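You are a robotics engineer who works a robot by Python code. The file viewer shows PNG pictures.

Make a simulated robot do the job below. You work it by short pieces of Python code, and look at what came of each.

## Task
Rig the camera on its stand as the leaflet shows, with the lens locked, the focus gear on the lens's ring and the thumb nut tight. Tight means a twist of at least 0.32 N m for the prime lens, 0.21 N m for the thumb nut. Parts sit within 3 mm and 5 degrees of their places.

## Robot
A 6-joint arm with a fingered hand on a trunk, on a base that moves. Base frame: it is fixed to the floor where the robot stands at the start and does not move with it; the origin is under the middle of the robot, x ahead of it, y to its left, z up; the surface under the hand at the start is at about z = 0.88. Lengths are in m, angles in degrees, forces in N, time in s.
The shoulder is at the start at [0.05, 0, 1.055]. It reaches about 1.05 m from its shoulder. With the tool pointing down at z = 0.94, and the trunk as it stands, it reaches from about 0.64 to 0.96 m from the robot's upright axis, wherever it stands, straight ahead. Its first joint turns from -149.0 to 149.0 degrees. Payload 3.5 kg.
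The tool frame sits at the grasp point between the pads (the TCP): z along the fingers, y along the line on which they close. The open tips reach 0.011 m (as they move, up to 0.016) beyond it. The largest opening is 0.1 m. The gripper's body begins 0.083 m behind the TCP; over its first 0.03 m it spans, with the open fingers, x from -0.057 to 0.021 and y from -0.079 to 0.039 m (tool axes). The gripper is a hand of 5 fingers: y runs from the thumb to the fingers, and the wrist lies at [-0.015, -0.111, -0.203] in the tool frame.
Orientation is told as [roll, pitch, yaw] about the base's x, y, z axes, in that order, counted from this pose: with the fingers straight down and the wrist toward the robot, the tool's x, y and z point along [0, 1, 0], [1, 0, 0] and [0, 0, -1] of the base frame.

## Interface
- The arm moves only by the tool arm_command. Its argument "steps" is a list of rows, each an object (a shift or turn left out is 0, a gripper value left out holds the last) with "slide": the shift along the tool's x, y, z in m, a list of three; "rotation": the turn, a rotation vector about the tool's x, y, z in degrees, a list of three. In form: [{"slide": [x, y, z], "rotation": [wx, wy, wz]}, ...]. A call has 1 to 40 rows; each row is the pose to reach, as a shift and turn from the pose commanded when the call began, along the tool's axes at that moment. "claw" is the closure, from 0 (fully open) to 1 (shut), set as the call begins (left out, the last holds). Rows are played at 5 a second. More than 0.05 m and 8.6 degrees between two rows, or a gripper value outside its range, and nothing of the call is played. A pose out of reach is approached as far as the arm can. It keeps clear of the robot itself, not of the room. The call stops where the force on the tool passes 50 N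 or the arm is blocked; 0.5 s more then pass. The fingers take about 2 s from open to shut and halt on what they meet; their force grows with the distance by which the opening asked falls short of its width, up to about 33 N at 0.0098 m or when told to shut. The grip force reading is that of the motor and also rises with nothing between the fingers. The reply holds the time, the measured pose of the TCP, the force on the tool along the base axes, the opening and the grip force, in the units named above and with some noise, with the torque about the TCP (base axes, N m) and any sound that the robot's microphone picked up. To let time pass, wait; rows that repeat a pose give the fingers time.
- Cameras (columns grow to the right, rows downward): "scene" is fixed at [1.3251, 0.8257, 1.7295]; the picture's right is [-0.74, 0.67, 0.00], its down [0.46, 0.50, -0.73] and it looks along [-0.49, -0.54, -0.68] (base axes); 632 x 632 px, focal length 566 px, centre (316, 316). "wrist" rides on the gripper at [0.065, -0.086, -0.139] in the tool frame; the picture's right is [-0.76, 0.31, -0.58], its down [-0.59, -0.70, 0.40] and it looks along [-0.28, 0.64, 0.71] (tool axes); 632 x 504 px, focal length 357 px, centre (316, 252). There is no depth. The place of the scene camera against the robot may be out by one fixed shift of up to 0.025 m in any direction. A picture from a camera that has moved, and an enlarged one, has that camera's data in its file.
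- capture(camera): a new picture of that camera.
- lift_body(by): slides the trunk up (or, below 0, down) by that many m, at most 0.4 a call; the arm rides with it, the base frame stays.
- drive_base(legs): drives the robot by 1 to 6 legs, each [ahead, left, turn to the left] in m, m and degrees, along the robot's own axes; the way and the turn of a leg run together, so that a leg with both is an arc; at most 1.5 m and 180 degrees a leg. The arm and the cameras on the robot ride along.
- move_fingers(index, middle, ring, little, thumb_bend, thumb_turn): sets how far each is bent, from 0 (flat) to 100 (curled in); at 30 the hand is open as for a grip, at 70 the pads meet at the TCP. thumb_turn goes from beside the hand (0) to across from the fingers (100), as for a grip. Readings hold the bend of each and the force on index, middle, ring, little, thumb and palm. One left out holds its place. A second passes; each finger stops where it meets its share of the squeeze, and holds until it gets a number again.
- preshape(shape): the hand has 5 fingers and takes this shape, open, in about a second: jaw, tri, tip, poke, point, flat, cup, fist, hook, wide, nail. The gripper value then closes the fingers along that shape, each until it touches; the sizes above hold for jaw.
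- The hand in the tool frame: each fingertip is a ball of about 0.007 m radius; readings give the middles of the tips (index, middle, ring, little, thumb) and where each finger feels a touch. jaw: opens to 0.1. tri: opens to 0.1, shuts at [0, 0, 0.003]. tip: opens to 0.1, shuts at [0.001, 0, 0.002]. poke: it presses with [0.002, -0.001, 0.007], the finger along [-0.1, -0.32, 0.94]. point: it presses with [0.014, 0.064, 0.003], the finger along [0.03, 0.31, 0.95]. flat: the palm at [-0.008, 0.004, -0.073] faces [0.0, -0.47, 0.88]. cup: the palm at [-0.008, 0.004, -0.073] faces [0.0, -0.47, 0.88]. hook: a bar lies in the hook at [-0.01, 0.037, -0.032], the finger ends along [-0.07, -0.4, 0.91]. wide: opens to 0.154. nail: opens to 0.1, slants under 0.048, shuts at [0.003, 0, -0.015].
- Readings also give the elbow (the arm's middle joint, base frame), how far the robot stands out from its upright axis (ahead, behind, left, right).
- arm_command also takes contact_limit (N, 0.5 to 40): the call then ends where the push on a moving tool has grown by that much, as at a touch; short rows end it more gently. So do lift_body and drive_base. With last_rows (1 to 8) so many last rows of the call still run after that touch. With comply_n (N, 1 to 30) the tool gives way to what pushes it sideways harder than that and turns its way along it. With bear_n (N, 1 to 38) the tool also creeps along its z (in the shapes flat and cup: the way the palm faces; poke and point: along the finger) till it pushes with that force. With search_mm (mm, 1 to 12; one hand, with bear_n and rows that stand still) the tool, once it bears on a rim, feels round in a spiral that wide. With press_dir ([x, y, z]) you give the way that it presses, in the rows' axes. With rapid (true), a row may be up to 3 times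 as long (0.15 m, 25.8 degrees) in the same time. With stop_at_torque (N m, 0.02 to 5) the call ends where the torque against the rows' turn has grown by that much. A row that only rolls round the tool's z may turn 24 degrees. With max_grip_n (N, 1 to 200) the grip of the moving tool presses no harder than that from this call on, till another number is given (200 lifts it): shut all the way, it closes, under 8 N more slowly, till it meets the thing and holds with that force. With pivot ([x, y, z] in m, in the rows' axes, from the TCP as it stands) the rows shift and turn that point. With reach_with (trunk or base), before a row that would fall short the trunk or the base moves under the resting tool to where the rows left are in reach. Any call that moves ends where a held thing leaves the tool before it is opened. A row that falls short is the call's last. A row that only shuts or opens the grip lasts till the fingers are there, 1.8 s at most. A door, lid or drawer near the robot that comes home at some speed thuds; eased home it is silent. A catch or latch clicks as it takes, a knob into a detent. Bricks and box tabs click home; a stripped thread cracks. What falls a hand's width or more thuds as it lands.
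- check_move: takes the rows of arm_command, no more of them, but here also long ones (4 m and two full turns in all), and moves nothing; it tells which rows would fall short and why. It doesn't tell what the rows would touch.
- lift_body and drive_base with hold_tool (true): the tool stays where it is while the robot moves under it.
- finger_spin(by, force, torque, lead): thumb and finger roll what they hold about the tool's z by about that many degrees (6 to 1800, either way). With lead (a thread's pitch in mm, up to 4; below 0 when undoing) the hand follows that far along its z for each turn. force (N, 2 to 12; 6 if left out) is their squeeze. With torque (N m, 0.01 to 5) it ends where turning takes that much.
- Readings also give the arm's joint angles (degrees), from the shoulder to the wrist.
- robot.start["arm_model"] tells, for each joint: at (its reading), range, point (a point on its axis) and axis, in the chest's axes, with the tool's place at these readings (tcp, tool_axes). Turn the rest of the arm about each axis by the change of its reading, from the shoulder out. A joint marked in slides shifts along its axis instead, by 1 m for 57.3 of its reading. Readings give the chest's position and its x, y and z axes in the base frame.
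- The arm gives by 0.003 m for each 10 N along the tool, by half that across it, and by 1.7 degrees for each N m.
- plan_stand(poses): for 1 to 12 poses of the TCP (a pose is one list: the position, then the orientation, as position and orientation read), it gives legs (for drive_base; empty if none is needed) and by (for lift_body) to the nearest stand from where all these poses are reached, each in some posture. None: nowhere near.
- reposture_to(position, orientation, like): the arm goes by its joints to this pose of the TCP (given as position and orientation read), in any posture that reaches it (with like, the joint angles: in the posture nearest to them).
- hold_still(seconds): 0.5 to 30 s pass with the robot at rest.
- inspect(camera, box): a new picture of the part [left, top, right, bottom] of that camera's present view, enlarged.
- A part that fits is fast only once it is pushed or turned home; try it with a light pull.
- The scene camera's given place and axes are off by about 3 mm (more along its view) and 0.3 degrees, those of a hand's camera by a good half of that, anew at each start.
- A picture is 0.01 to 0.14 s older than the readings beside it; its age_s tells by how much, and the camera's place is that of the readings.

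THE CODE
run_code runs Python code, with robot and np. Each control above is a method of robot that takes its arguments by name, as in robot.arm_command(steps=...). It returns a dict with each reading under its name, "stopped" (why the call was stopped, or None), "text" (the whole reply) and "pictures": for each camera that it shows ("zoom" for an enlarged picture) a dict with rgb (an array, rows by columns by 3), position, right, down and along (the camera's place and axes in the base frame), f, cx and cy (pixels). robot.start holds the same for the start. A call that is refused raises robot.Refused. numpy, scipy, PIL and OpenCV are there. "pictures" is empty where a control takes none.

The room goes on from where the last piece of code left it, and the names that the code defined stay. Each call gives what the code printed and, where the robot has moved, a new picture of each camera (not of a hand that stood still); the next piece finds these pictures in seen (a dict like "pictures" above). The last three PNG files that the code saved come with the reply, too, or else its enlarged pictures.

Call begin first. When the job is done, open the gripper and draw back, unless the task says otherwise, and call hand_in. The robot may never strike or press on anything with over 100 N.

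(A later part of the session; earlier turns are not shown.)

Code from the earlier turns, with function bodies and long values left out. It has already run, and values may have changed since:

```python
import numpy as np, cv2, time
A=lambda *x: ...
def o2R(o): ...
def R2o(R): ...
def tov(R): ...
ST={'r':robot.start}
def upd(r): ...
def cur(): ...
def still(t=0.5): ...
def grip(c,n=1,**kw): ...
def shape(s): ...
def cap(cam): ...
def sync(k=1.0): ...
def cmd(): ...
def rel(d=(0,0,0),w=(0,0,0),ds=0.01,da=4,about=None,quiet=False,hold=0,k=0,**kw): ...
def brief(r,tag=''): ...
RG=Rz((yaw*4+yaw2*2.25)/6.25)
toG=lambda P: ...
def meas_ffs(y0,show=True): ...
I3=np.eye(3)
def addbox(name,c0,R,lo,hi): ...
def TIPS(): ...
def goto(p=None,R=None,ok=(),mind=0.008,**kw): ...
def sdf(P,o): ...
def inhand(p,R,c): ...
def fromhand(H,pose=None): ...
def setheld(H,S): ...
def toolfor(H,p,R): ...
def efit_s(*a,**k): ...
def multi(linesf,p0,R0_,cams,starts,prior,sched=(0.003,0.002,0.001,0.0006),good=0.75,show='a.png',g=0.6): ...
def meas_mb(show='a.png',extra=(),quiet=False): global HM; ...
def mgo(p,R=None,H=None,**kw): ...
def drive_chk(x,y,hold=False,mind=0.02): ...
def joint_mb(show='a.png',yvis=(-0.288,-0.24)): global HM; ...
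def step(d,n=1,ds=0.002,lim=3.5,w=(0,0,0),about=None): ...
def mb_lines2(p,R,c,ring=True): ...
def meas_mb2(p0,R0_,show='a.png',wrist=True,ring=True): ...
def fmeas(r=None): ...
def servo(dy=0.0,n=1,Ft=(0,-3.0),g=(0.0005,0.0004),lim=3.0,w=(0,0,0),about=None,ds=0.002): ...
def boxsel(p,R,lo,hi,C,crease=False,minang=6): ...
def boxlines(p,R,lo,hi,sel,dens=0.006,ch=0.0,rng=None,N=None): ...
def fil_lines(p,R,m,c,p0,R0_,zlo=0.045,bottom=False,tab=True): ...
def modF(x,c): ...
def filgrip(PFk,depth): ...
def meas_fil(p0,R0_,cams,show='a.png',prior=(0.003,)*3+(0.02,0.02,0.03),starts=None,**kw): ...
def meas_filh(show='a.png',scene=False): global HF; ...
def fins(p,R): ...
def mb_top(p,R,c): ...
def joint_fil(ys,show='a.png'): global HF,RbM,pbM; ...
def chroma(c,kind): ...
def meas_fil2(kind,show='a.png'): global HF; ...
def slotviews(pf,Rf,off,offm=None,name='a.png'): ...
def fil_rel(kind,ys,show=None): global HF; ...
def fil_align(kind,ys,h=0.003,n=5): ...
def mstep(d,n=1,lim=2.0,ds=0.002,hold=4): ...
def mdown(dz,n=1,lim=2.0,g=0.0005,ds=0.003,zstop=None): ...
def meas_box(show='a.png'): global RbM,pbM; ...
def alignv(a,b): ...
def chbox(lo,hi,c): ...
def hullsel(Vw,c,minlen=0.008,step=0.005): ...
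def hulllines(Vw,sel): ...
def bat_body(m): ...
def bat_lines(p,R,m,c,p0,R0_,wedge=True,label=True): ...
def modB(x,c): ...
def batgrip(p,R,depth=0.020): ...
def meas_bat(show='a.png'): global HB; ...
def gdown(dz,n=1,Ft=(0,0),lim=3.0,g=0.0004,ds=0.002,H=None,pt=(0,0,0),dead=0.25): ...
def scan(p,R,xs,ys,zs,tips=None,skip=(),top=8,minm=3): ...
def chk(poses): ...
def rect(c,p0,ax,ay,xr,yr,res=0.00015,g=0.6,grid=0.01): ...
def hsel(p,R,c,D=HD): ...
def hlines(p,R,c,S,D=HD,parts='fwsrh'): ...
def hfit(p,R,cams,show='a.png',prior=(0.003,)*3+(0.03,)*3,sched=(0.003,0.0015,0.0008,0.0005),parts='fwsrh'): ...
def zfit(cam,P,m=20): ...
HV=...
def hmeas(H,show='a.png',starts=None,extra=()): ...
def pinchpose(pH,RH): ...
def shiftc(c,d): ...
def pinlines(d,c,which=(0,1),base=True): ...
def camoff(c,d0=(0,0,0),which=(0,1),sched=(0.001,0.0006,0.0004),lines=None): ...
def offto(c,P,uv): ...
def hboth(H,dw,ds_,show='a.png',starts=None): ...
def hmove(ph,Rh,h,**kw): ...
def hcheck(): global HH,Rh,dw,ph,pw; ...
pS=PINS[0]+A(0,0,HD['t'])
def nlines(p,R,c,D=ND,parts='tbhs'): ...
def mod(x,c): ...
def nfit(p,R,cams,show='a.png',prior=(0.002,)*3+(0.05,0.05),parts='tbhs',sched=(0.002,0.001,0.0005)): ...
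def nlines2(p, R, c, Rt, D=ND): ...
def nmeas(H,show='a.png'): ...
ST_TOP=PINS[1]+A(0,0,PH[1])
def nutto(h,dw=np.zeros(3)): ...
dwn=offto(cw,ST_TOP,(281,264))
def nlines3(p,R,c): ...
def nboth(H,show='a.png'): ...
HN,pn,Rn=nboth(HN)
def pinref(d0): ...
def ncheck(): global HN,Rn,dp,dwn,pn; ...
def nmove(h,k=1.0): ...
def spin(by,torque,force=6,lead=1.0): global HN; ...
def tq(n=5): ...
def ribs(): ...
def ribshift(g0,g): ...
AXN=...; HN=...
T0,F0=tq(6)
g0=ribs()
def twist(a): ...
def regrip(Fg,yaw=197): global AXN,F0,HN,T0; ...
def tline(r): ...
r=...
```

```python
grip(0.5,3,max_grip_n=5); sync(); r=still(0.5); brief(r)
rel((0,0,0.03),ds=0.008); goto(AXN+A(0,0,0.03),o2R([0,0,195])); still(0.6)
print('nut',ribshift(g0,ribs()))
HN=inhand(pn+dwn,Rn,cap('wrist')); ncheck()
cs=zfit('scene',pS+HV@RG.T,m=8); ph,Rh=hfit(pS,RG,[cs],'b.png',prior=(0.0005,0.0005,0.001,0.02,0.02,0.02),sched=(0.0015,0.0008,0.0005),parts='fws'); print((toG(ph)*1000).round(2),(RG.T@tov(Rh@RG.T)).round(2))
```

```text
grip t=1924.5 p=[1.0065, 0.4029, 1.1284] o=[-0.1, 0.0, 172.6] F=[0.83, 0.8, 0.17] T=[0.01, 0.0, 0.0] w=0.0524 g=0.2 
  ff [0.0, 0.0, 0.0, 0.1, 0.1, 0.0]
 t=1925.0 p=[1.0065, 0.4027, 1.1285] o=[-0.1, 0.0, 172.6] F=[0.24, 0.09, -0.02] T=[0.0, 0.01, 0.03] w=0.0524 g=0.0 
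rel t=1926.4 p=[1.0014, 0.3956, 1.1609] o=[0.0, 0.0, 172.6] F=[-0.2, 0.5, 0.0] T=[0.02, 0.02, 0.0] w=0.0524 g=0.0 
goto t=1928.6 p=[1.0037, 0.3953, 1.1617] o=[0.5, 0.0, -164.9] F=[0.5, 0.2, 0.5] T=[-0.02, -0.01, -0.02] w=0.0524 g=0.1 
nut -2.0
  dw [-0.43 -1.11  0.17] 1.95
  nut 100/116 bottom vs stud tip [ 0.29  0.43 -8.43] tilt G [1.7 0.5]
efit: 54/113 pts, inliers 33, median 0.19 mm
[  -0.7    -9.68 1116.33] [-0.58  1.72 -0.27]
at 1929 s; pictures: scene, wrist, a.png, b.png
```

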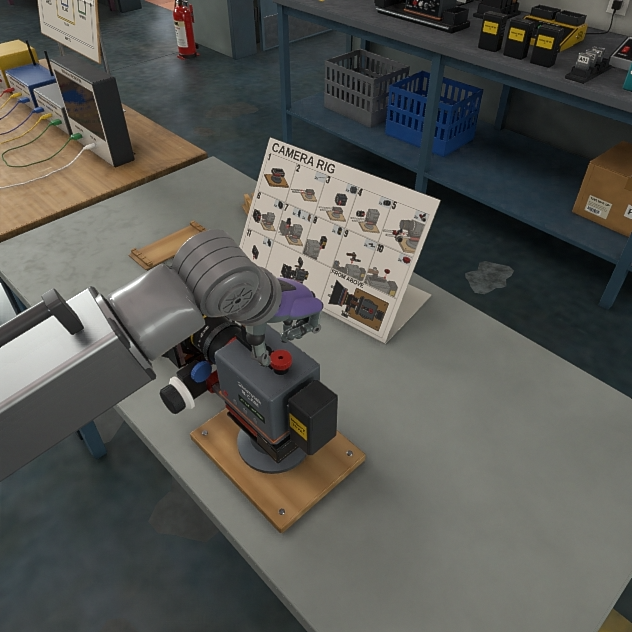

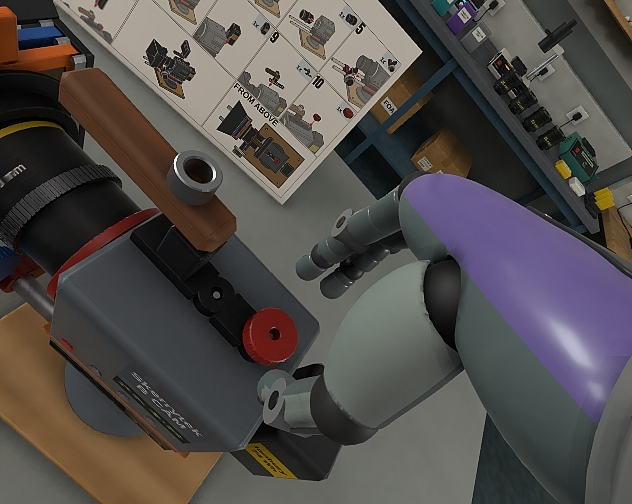

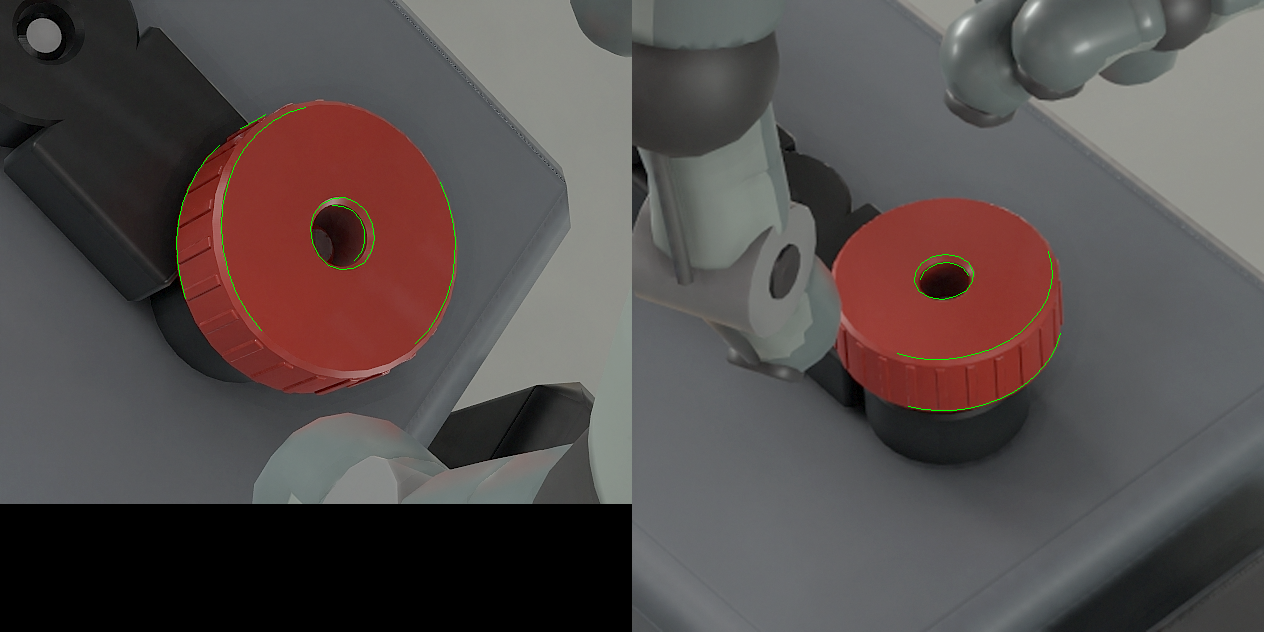

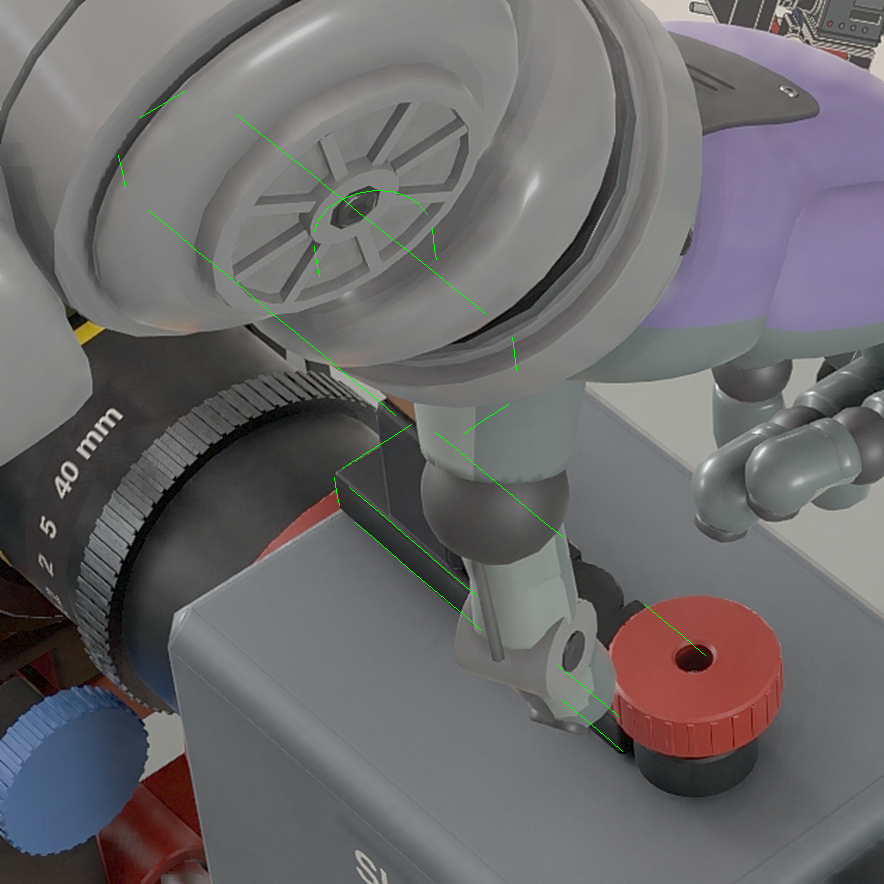

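```python
shape('tip'); grip(0.52,2,max_grip_n=200)
def center(yaw,off=(0,-0.0015,-0.0018)):
    global HN,AXN
    RS=o2R([0,0,yaw]); AXN=pn+dwn; tp=AXN-RS@A(off)
    if cur()[0][2]>tp[2]+0.014: goto(tp+A(0,0,0.012),RS,ds=0.006,ok=('hfoot','pins','body'),quiet=True)
    goto(tp,RS,ds=0.003,da=4,ok=('hfoot','pins','body'),quiet=True); still(0.5)
    for i in range(4):
        HN=inhand(pn+dwn,Rn,cap('wrist')); ncheck(); AXN=pn+dwn; p,R=cur(); e=R.T@(AXN-p)-A(off); print((e*1000).round(1))
        if abs(e[0])<0.0006 and abs(e[1])<0.0015 and abs(e[2])<0.0012: break
        rel(R@e*0.7,quiet=True); still(0.5)
center(190); print('nut',ribshift(g0,ribs()))
r=upd(robot.finger_spin(by=60,lead=1.25,torque=0.3,force=12)); sync(); brief(r,'spin'); still(0.5); print('nut',ribshift(g0,ribs())); mute()
```

```text
grip t=1932.1 p=[1.0036, 0.3951, 1.1618] o=[0.5, 0.0, -164.9] F=[-0.25, 0.16, 0.01] T=[-0.02, -0.03, 0.01] w=0.0512 g=0.0 
  ff [0.0, 0.0, 0.1, 0.1, 0.0, 0.1]
  dw [ 0.01 -1.24 -0.15] 2.03
  nut 100/116 bottom vs stud tip [ 0.17  0.49 -8.55] tilt G [1.4 0.3]
[-0.2 -0.2  1.2]
  dw [ 0.66 -1.04 -0.53] 2.02
  nut 99/116 bottom vs stud tip [ 0.19  0.45 -8.61] tilt G [1.3 0.3]
[1.4 0.3 1.5]
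  dw [-0.94 -0.96  0.45] 2.02
  nut 99/116 bottom vs stud tip [ 0.16  0.43 -8.66] tilt G [1.2 0.3]
[-0.4  2.  -2.1]
  dw [-0.44 -0.5   0.19] 2.05
  nut 99/116 bottom vs stud tip [ 0.05  0.62 -8.5 ] tilt G [1.5 0.1]
[-1.3  0.  -0.5]
nut -2.0
spin t=1950.1 p=[1.0003, 0.3922, 1.1314] o=[0.1, 0.3, -170.0] F=[-0.66, -0.25, -0.1] T=[0.01, -0.02, 0.02] w=0.0345 g=0.1 fingers rolled: 57.0 | strokes: 3
nut 1.25
at 1951 s; pictures: scene, wrist, a.png, m.png
```

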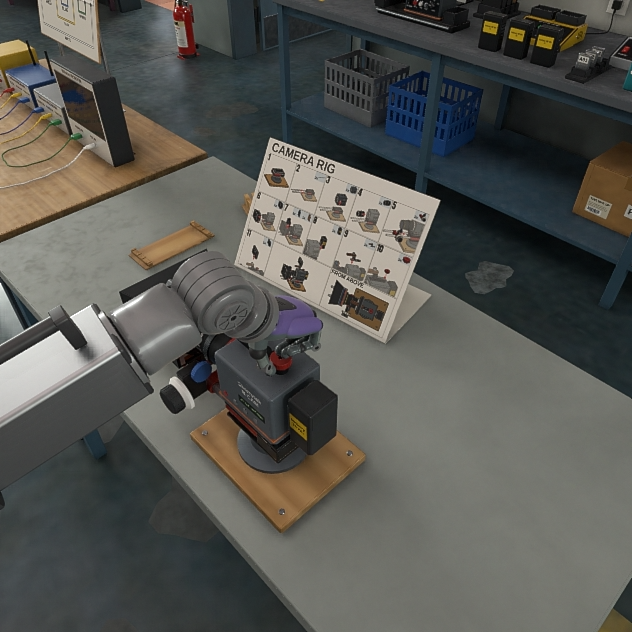

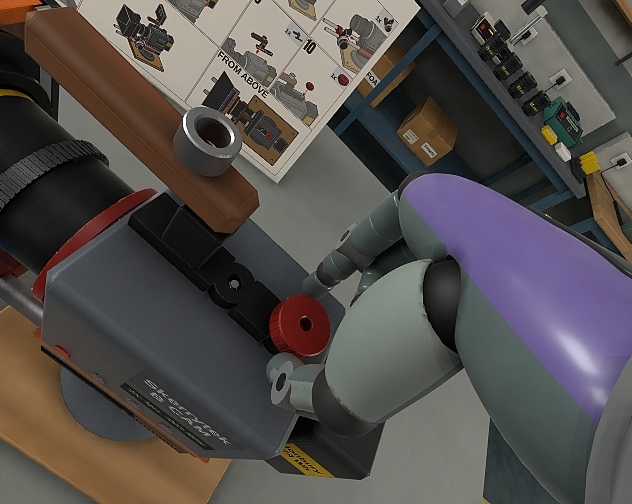

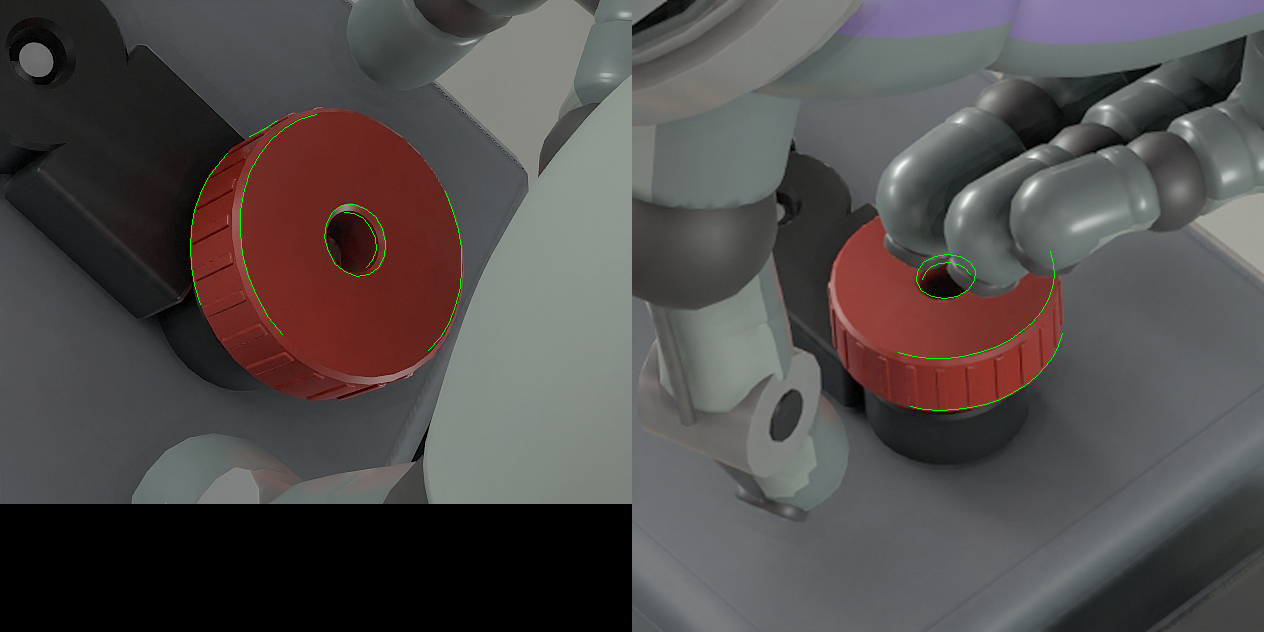

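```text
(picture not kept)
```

```python
for t_,by in((0.25,120),(0.28,160)):
    r=upd(robot.finger_spin(by=by,lead=0.5,torque=t_,force=12)); sync(); brief(r,f'spin {t_}'); still(0.5); print('nut',ribshift(g0,ribs()))
HN=inhand(pn+dwn,Rn,cap('wrist')); ncheck(); p,R=cur(); print((R.T@(pn+dwn-p)*1000).round(1))
```

```text
spin 0.25 t=1965.8 p=[1.0003, 0.3921, 1.1314] o=[0.1, 0.3, -170.0] F=[0.08, 0.44, 0.08] T=[0.0, -0.01, 0.0] w=0.0252 g=0.0 fingers rolled: 119.0 | strokes: 6
nut 2.25
spin 0.28 t=1983.3 p=[1.0004, 0.3921, 1.1314] o=[0.1, 0.3, -170.0] F=[0.3, 0.13, -0.04] T=[-0.01, -0.02, 0.04] w=0.0235 g=0.0 fingers rolled: 159.0 | strokes: 7
nut 3.5
  dw [-0.53 -1.25  0.18] 2.02
  nut 103/116 bottom vs stud tip [ 0.28  0.42 -8.42] tilt G [1.4 0.6]
[-1.4 -1.7 -0.7]
at 1984 s; pictures: scene, wrist, a.png
```

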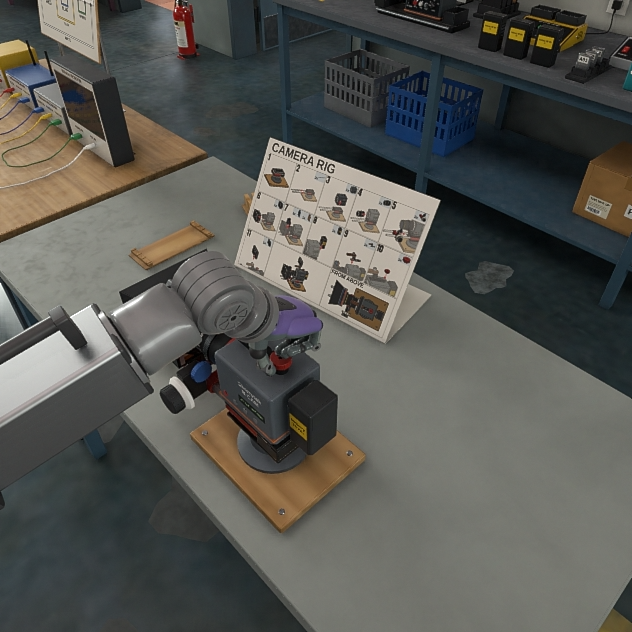

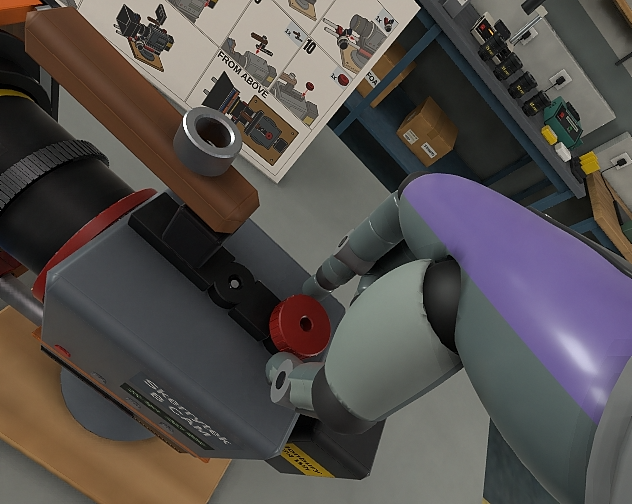

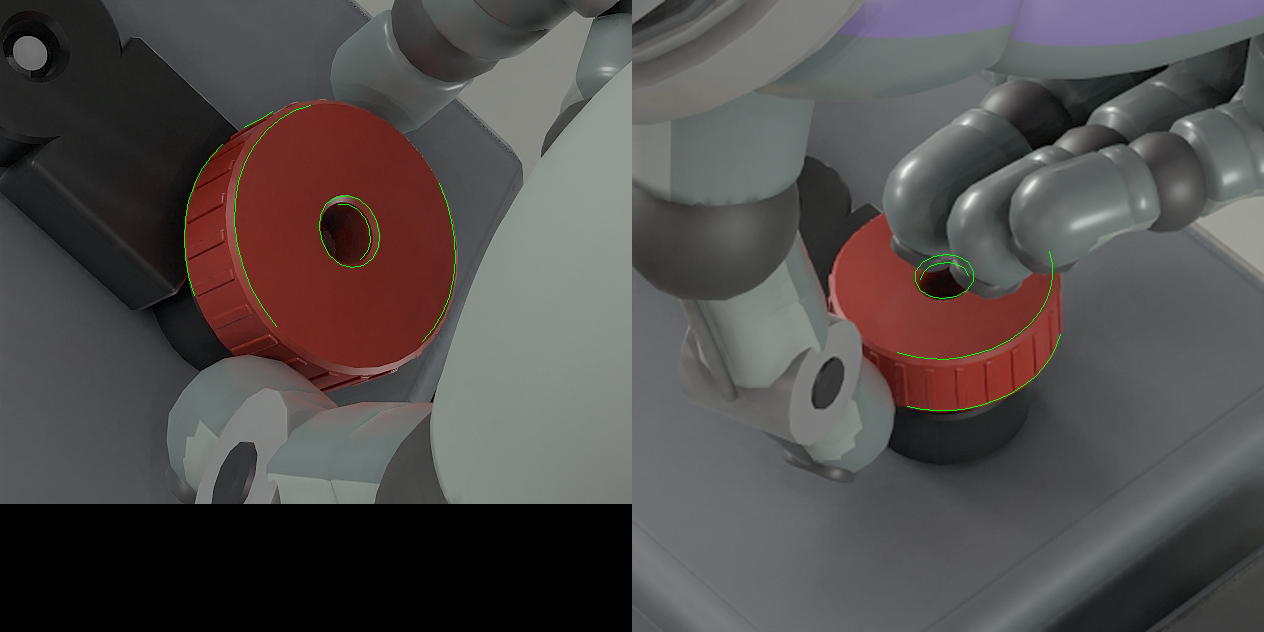

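```python
grip(0.52,2); center(200); T0,F0=tq(6); print('nut',ribshift(g0,ribs()))
grip(1.0,4,max_grip_n=6); grip(1.0,3,max_grip_n=12); grip(1.0,3,max_grip_n=16); r=still(0.5); print(tline(r))
for i in range(5):
    F=A(r['mean force'])-F0
    if np.linalg.norm(F)>7: print('side force'); break
    r=rel(np.clip(F*A(1,1,0)*0.0002,-0.001,0.001),(0,0,-9),about=AXN,da=4.5,quiet=True,stop_at_torque=0.35); a=tline(r); st=r['stopped']; r=still(0.5); b=tline(r); r=still(0.5); c_=tline(r); ff=r['finger forces']
    print(a[0],b[0],c_,ribshift(g0,ribs()),ff[0],ff[4],(TIPS()[[0,4],0]*1000).round(1),st)
    if min(b[0],c_[0])>0.29: break
grip(0.5,3); sync(); r=still(0.5); print(tline(r),'nut',ribshift(g0,ribs())); mute()
```

```text
grip t=1985.0 p=[1.0003, 0.392, 1.1314] o=[0.1, 0.3, -170.0] F=[-0.06, 0.07, 0.1] T=[0.01, -0.03, -0.01] w=0.0518 g=0.0 
  ff [0.0, 0.0, 0.0, 0.0, 0.0, 0.1]
  dw [-0.55 -1.24  0.27] 1.98
  nut 106/116 bottom vs stud tip [ 0.31  0.33 -8.56] tilt G [1.1 0.6]
[ 1.8  0.1 -1.2]
  dw [-0.48 -1.25  0.22] 2.0
  nut 103/116 bottom vs stud tip [ 0.31  0.37 -8.53] tilt G [1.1 0.6]
[ 1.2  0.2 -1.2]
  dw [-0.26 -1.66  0.08] 1.98
  nut 109/116 bottom vs stud tip [ 0.23  0.35 -8.47] tilt G [1.3 0.7]
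[0.4 0.2 0.7]
nut 3.5
grip t=1996.1 p=[1.0025, 0.3943, 1.1317] o=[-0.2, -0.1, -160.2] F=[1.92, 0.57, -0.16] T=[0.0, -0.05, -0.03] w=0.0298 g=6.1 touch: [[0.0003, 0.0165, 0.0031], -, -, -, [-0.0007, -0.0129, 0.0026]]
  ff [1.1, 0.1, 0.0, 0.0, 7.3, 0.0]
grip t=1996.8 p=[1.0026, 0.3943, 1.1316] o=[-0.2, -0.1, -160.3] F=[6.13, 1.73, 0.11] T=[0.01, -0.04, -0.02] w=0.0283 g=12.7 touch: [[0.0018, 0.0161, 0.0029], -, -, -, [0.0, -0.0132, 0.0028]]
  ff [5.9, 0.0, 0.0, 0.0, 12.0, 0.0]
grip t=1997.5 p=[1.0027, 0.3944, 1.1315] o=[-0.2, -0.1, -160.3] F=[6.57, 1.76, 0.37] T=[-0.01, -0.02, -0.06] w=0.0295 g=16.7 touch: [[0.0011, 0.0162, 0.0027], -, -, -, [0.0, -0.0129, 0.0033]]
  ff [10.0, 0.0, 0.1, 0.1, 16.9, 0.0]
(-0.054, array([6.3, 1.9, 0.5]), np.float64(199.7))
0.042 0.06 (0.079, array([5.4, 0.7, 0.2]), np.float64(191.3)) 3.5 11.0 16.7 [ 0.9 -1. ] None
0.171 0.198 (0.219, array([4.2, 1.3, 0. ]), np.float64(182.4)) 4.0 12.2 16.6 [ 0.8 -1.2] None
0.144 0.164 (0.164, array([ 5.8,  5.4, -0.1]), np.float64(173.1)) 4.25 9.9 17.2 [ 0.5 -0.8] None
side force
grip t=2005.7 p=[1.0034, 0.3954, 1.1302] o=[-0.1, 0.0, 173.0] F=[1.06, 1.05, 0.05] T=[0.0, -0.03, 0.01] w=0.051 g=0.0 
  ff [0.1, 0.1, 0.0, 0.0, 0.0, 0.1]
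(0.022, array([-0.1,  0.2,  0.1]), np.float64(173.0)) nut 3.5
at 2006 s; pictures: scene, wrist, a.png, m.png
```

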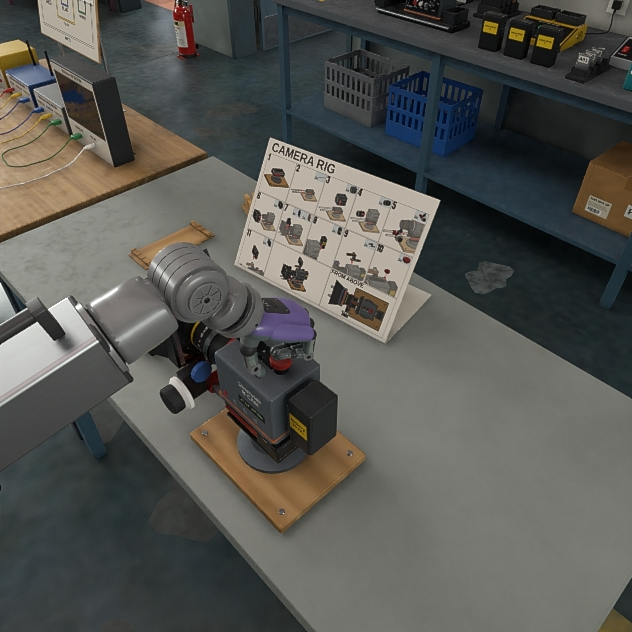

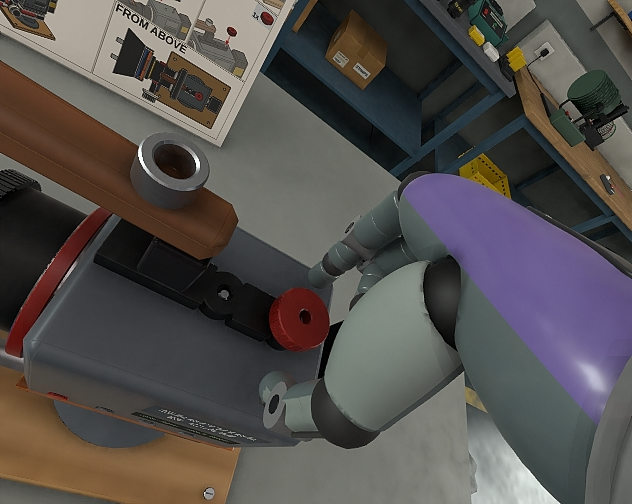

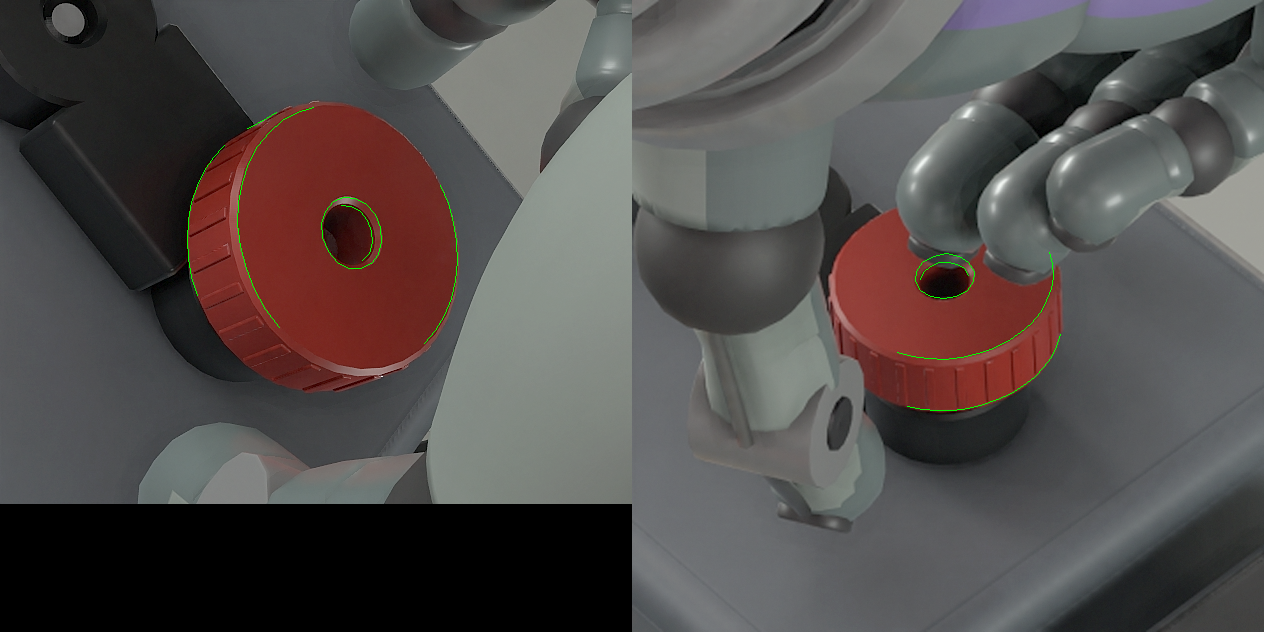

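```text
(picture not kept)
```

```python
rel((0,0,0.028),ds=0.008,quiet=True); shape('tri'); grip(0.52,2,max_grip_n=5)
def nullF(n=4,tol=0.7):
    for i in range(n):
        r=still(0.6); F=(A(r['mean force'])-F0)*A(1,1,0); ff=r['finger forces']; print('   F',F.round(1),ff[0],ff[1],ff[4],r['touch'] if 'touch' in r else '')
        if np.linalg.norm(F)<tol: break
        rel(np.clip(F*0.00028,-0.0015,0.0015),quiet=True)
    return r
center(195,off=(0,0,-0.0018)); T0,F0=tq(6); print('nut',ribshift(g0,ribs()))
grip(1.0,4,max_grip_n=5); grip(1.0,3,max_grip_n=11); nullF(); mute()
```

```text
grip t=2010.2 p=[1.0029, 0.3927, 1.1598] o=[-0.1, 0.0, 173.0] F=[0.0, 0.12, -0.17] T=[-0.03, 0.03, -0.02] w=0.0486 g=0.1 
  ff [0.1, 0.0, 0.0, 0.1, 0.1, 0.1]
  dw [-0.95 -0.9   0.49] 1.99
  nut 101/116 bottom vs stud tip [ 0.25  0.32 -8.59] tilt G [1.2 0.6]
[-1.4 -0.3  0.9]
  dw [ 0.81 -1.76 -0.67] 1.98
  nut 98/116 bottom vs stud tip [ 0.29  0.43 -8.43] tilt G [1.4 0.6]
[ 0.5 -1.3  1.4]
  dw [-0.15 -0.44 -0.01] 2.01
  nut 92/116 bottom vs stud tip [ 0.05  0.47 -8.44] tilt G [1.8 0.5]
[-2.3 -0.8 -1.3]
  dw [-0.82 -2.45  0.38] 2.01
  nut 81/116 bottom vs stud tip [-0.16  0.16 -8.18] tilt G [4.7 2.2]
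[ 1.3  1.1 -0.7]
nut 3.5
grip t=2023.4 p=[1.0025, 0.3919, 1.1304] o=[-0.2, -0.1, -165.0] F=[-0.79, -0.45, 0.15] T=[0.03, -0.01, -0.04] w=0.021 g=4.4 touch: [[0.0066, 0.0132, 0.0045], [-0.0063, 0.0138, 0.0045], -, -, [0.0005, -0.0137, 0.0022]]
  ff [3.0, 3.3, 0.0, 0.0, 4.3, 0.0]
grip t=2024.4 p=[1.0015, 0.393, 1.1299] o=[-0.2, -0.1, -165.0] F=[-2.1, -0.51, 0.23] T=[-0.03, -0.01, -0.01] w=0.019 g=10.5 touch: [[0.0072, 0.0133, 0.0034], [-0.0061, 0.0127, 0.0037], -, -, [0.0004, -0.0138, 0.0031]]
  ff [6.8, 6.9, 0.1, 0.0, 10.7, 0.0]
   F [-2.3 -0.7  0. ] 7.1 7.1 10.8 [[0.0064, 0.0131, 0.0042], [-0.0057, 0.0131, 0.0039], None, None, [0.0, -0.0129, 0.0032]]
   F [-0.5 -0.5  0. ] 6.7 6.2 11.3 [[0.0066, 0.0131, 0.0031], [-0.0062, 0.0129, 0.0043], None, None, [0.0006, -0.0152, 0.0028]]
   F [-0.4 -0.7  0. ] 6.8 6.2 11.3 [[0.0072, 0.0127, 0.0044], [-0.0057, 0.013, 0.0049], None, None, [-0.0002, -0.0149, 0.0035]]
   F [-0.3 -1.  -0. ] 6.7 6.2 11.2 [[0.0072, 0.0127, 0.0041], [-0.0055, 0.0128, 0.0043], None, None, [-0.0005, -0.0151, 0.002]]
at 2028 s; pictures: scene, wrist, a.png, m.png
```

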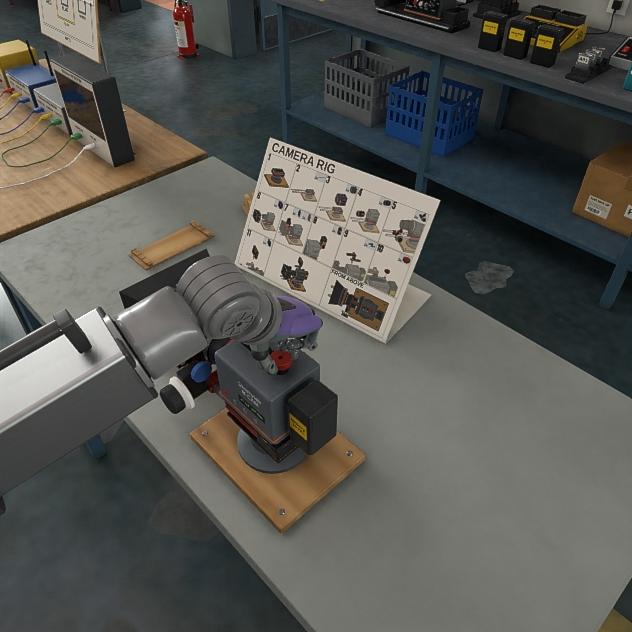

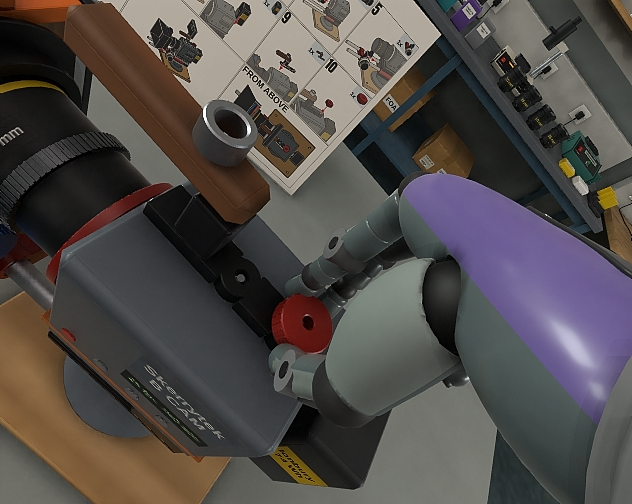

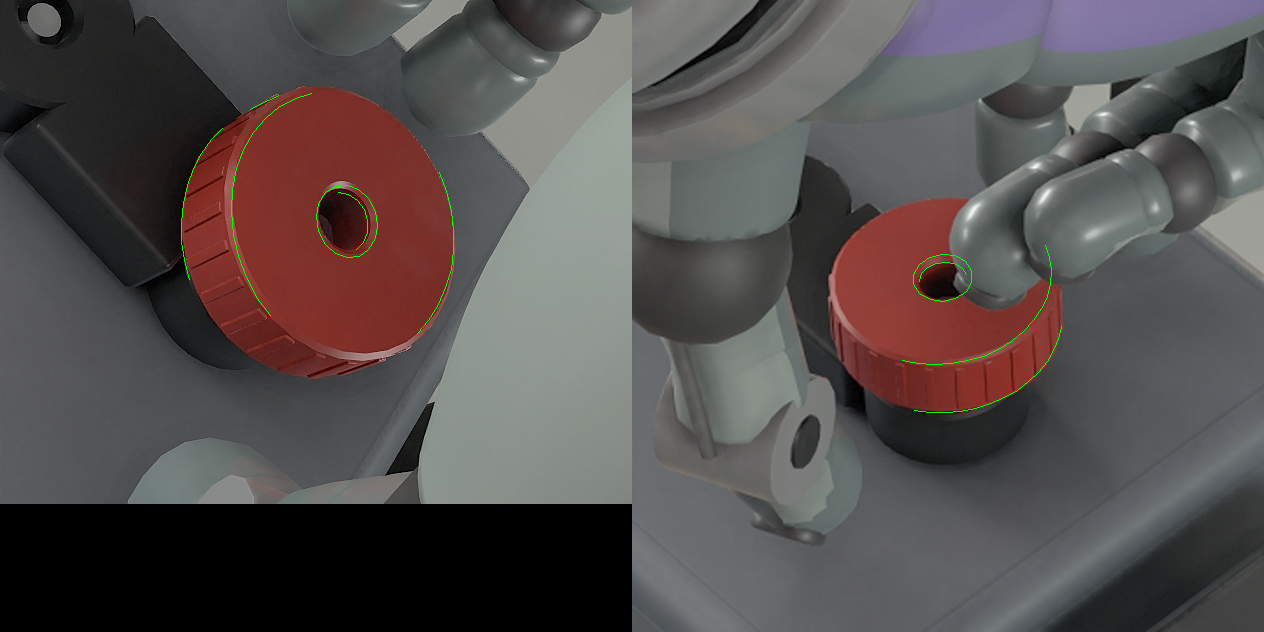

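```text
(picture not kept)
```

```python
p,R=cur(); AXN=p+R@A(0.0003,-0.0007,0); pc,Rc=cmd(); AXc=pc+Rc@A(0.0003,-0.0007,0)
grip(1.0,3,max_grip_n=17); grip(1.0,4,max_grip_n=23); r=ST['r']; print(tline(r))
if np.linalg.norm(tline(r)[1])<4:
    r=rel((0,0,0),(0,0,-16),about=AXc,da=5.4,quiet=True); print(tline(r),r['finger forces'],[l for l in r['text'].split('\n') if 'heard' in l])
    for i in range(2):
        r=still(0.5); b=tline(r); print(b,r['finger forces'],ribshift(g0,ribs()))
        if np.linalg.norm(b[1])>7: break
grip(0.5,3); sync(); r=still(0.5); print(tline(r),'nut',ribshift(g0,ribs())); mute()
```

```text
grip t=2029.0 p=[1.001, 0.3926, 1.1298] o=[-0.2, 0.0, -165.0] F=[-0.23, -0.99, -0.14] T=[-0.02, 0.01, 0.01] w=0.0185 g=17.1 touch: [[0.007, 0.0119, 0.0034], [-0.0071, 0.0116, 0.0046], -, -, [-0.0006, -0.0149, 0.0033]]
  ff [9.8, 7.1, 0.1, 0.0, 16.1, 0.0]
grip t=2029.9 p=[1.0015, 0.3929, 1.1296] o=[-0.2, 0.0, -165.0] F=[0.46, -1.21, -0.01] T=[0.0, -0.01, 0.03] w=0.0175 g=23.0 touch: [[0.0072, 0.0128, 0.0041], [-0.008, 0.0135, 0.0044], -, -, [0.0005, -0.0141, 0.003]]
  ff [11.2, 10.1, 0.1, 0.0, 22.3, 0.0]
(0.027, array([ 0.4, -1.3, -0.1]), np.float64(195.0))
(0.171, array([ 3. , -4.1,  0. ]), np.float64(179.0)) [11.7, 11.4, 0.0, 0.0, 23.3, 0.0] []
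(0.291, array([ 3. , -3. , -0.2]), np.float64(179.1)) [12.8, 10.9, 0.1, 0.0, 23.7, 0.0] 4.5
(0.25, array([ 2.8, -2.5, -0.1]), np.float64(179.1)) [13.8, 10.1, 0.0, 0.0, 24.2, 0.0] 6.0
grip t=2034.0 p=[1.0001, 0.3925, 1.1305] o=[0.2, -0.1, 178.9] F=[0.61, -0.62, -0.56] T=[0.0, 0.01, 0.0] w=0.0514 g=0.1 
  ff [0.1, 0.1, 0.1, 0.0, 0.0, 0.1]
(-0.004, array([-0. ,  0.2, -0.3]), np.float64(178.9)) nut 6.25
at 2035 s; pictures: scene, wrist, m.png
```

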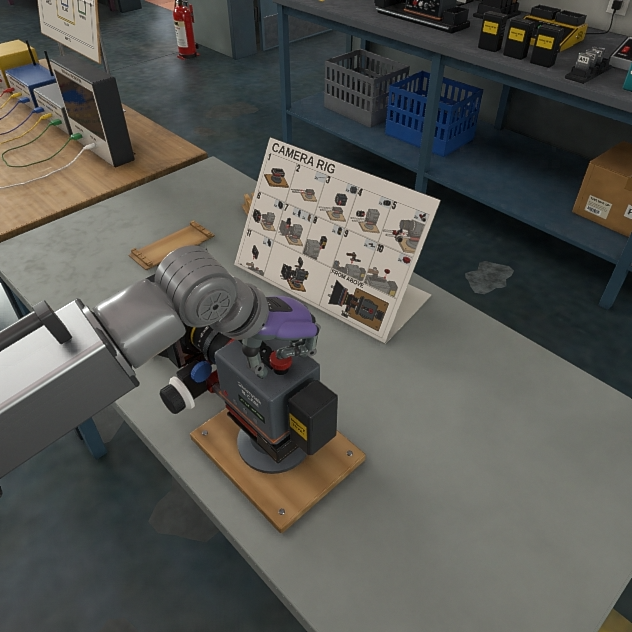

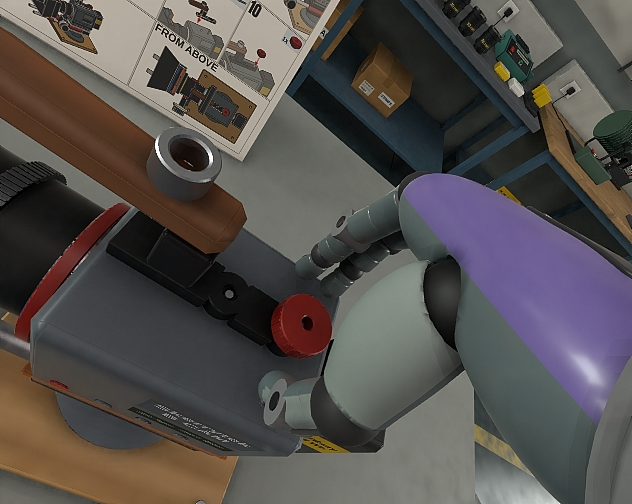

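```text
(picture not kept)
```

```python
Rn=I3.copy(); pn=ST_TOP+RG@A(0.0002,0.0004,0.015-0.0085)
goto(p,R,ds=0.003,da=4,ok=('hfoot','pins','body'),quiet=True); T0,F0=tq(6)
grip(1.0,4,max_grip_n=5); grip(1.0,3,max_grip_n=11); r=nullF(5,0.9)
tc=[A(t) for t in r['touch'] if t is not None]; cx=np.mean([t[0] for t in tc]); cy=((tc[0][1]+tc[1][1])/2+tc[2][1])/2+0.0005; print(cx,cy)
if abs(cx)<0.0012:
    p,R=cur(); AXN=p+R@A(cx,cy,0); pc,Rc=cmd(); AXc=pc+Rc@A(cx,cy,0)
    grip(1.0,3,max_grip_n=17); grip(1.0,4,max_grip_n=24); r=ST['r']; print(tline(r))
    if np.linalg.norm(tline(r)[1])<4:
        r=rel((0,0,0),(0,0,-21),about=AXc,da=5.4,quiet=True); print(tline(r),r['finger forces'],[l for l in r['text'].split('\n') if 'heard' in l])
        for i in range(5):
            r=still(0.5); b=tline(r); print(b,r['finger forces'],ribshift(g0,ribs()),[l for l in r['text'].split('\n') if 'heard' in l])
            if np.linalg.norm(b[1])>7 or b[0]<0.15: break
grip(0.5,3); sync(); r=still(0.5); print(tline(r),'nut',ribshift(g0,ribs())); mute()
```

```text
grip t=2041.9 p=[1.0016, 0.3938, 1.1297] o=[-0.3, 0.2, -165.2] F=[-1.38, -0.38, 0.24] T=[-0.03, 0.03, -0.05] w=0.0216 g=5.0 touch: [[0.0072, 0.0126, 0.0033], [-0.0057, 0.0146, 0.0026], -, -, [-0.0002, -0.0139, 0.0023]]
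  ff [5.2, 1.5, 0.0, 0.0, 4.3, 0.1]
grip t=2042.8 p=[1.0016, 0.3937, 1.1297] o=[-0.3, 0.1, -165.2] F=[-2.05, -1.14, -0.11] T=[-0.01, 0.02, -0.04] w=0.0209 g=11.2 touch: [[0.0076, 0.0135, 0.0046], [-0.0051, 0.0138, 0.0026], -, -, [0.0004, -0.0143, 0.0022]]
  ff [8.0, 4.0, 0.0, 0.0, 9.3, 0.0]
   F [-2.3 -1.2 -0. ] 8.1 4.0 9.4 [[0.0077, 0.0133, 0.0037], [-0.0067, 0.0136, 0.0021], None, None, [0.0, -0.0143, 0.0028]]
   F [-0.9 -1.  -0. ] 5.9 1.9 7.1 [[0.0081, 0.0124, 0.0039], [-0.0059, 0.0141, 0.0029], None, None, [0.0, -0.015, 0.0019]]
   F [-0.4 -0.8 -0. ] 6.0 2.0 7.1 [[0.0079, 0.0118, 0.0044], [-0.0058, 0.0142, 0.0035], None, None, [-0.0006, -0.0151, 0.0026]]
0.0005000000000000004 -0.0005499999999999997
grip t=2046.8 p=[1.0009, 0.3932, 1.1297] o=[-0.3, 0.1, -165.2] F=[-0.62, -0.63, -0.08] T=[0.02, 0.01, -0.03] w=0.0215 g=13.9 touch: [[0.0076, 0.0124, 0.004], [-0.006, 0.014, 0.0035], -, -, [0.0007, -0.0144, 0.0028]]
  ff [8.2, 5.4, 0.1, 0.0, 12.4, 0.1]
grip t=2048.2 p=[1.0008, 0.3929, 1.1298] o=[-0.3, 0.2, -165.2] F=[-0.36, -1.13, -0.08] T=[0.01, 0.01, -0.05] w=0.0207 g=16.8 touch: [[0.0072, 0.0127, 0.0048], [-0.006, 0.0143, 0.003], -, -, [-0.0004, -0.0146, 0.0029]]
  ff [11.0, 7.8, 0.0, 0.0, 15.8, 0.0]
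(-0.049, array([-0.4, -1.2, -0.1]), np.float64(194.8))
(0.228, array([ 1. , -4.1,  0.5]), np.float64(174.7)) [15.1, 10.4, 0.0, 0.1, 23.2, 0.0] []
(0.303, array([ 1.5, -4.1,  0.2]), np.float64(174.7)) [15.5, 9.6, 0.0, 0.0, 24.1, 0.1] -7.5 []
(0.303, array([ 1.6, -2.9, -0.5]), np.float64(174.8)) [19.4, 9.9, 0.1, 0.0, 24.8, 0.0] -2.25 []
(0.294, array([ 1.1, -3.6,  0.1]), np.float64(174.8)) [19.4, 10.0, 0.0, 0.0, 24.7, 0.1] -1.75 []
(0.073, array([-4.1, -4.9, -0.3]), np.float64(174.4)) [13.7, 8.2, 0.0, 0.0, 9.9, 0.0] -1.0 []
grip t=2053.9 p=[0.9997, 0.3911, 1.129] o=[0.1, -0.1, 174.3] F=[-3.96, -1.7, 0.62] T=[0.03, 0.02, 0.02] w=0.0524 g=0.1 
  ff [0.1, 0.1, 0.0, 0.1, 0.0, 0.1]
(0.04, array([ 0.1,  0. , -0. ]), np.float64(174.3)) nut -1.25
at 2054 s; pictures: scene, wrist, m.png
```

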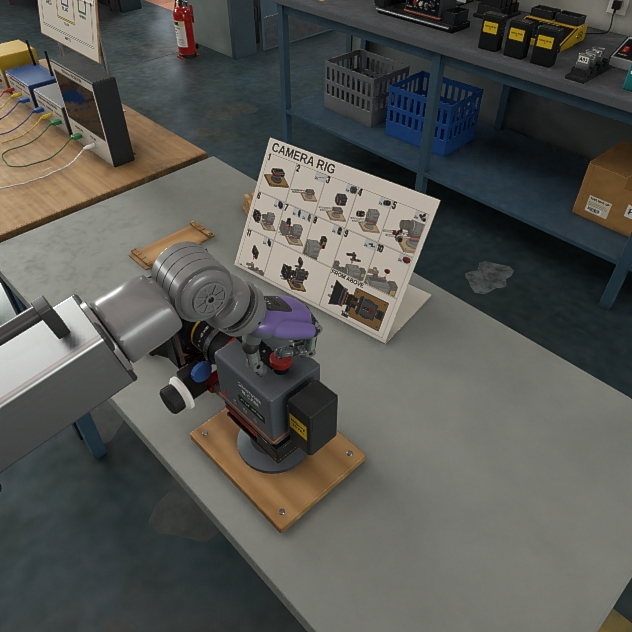

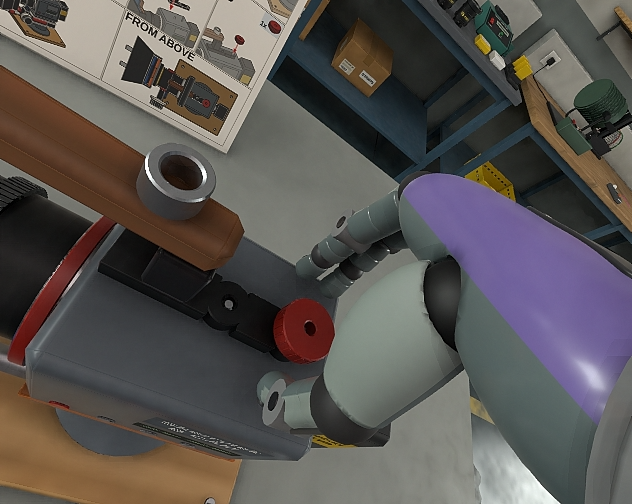

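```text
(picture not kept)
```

```python
rel((0,0,0.04),ds=0.008,quiet=True); print('nut',ribshift(g0,ribs()))
addbox('nut',pn,I3,(-0.015,-0.015,-0.015),(0.015,0.015,0))
goto(A(1.08,0.39,1.26),o2R([0,0,175]))
drive_chk(1.76,-0.15); still(0.5)
cs=zfit('scene',pS+HV@RG.T,m=8); ph,Rh=hfit(pS,RG,[cs],'b.png',prior=(0.0005,0.0005,0.001,0.02,0.02,0.02),sched=(0.0015,0.0008,0.0005),parts='fws'); print((toG(ph)*1000).round(2),(RG.T@tov(Rh@RG.T)).round(2))
print(meas_ffs(-0.129)); print(meas_box())
```

```text
nut -1.25
goto t=2058.5 p=[1.0804, 0.391, 1.2609] o=[-0.4, 0.1, 174.8] F=[-0.8, -0.6, 0.0] T=[0.03, -0.03, 0.01] w=0.0523 g=0.0 
  drive clr {}
drive t=2061.7 p=[1.0757, -0.118, 1.2608] o=[-0.4, 0.1, 174.8] F=[-0.6, -0.6, -0.1] T=[0.02, -0.04, 0.03] w=0.0523 g=0.1 
  base [  1.7601  -0.152  179.1      1.2104]
efit: 101/113 pts, inliers 88, median 0.05 mm
[   0.15   -9.44 1117.14] [-0.02 -0.47 -1.33]
efit: 56/90 pts, inliers 45, median 0.09 mm
clamp [ 0.0005 -0.1303  0.9686] [-1.1569  1.8338  0.2851] gear face [ 0.0496 -0.1117  1.0229]
(array([ 0.0005, -0.1303,  0.9686]), array([ 0.0496, -0.1117,  1.0229]))
  box 63 87 G [   0.6 -172.3 1052.6] rot [ 1.53  0.31 -1.13] clamp [  -0.1 -183.   967.3]
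(array([1.0083, 0.1951, 1.0526]), array([[ 0.9999, -0.0083,  0.0059],
       [ 0.0085,  0.9996, -0.0266],
       [-0.0057,  0.0267,  0.9996]]))
at 2062 s; pictures: scene, wrist, b.png, a.png
```

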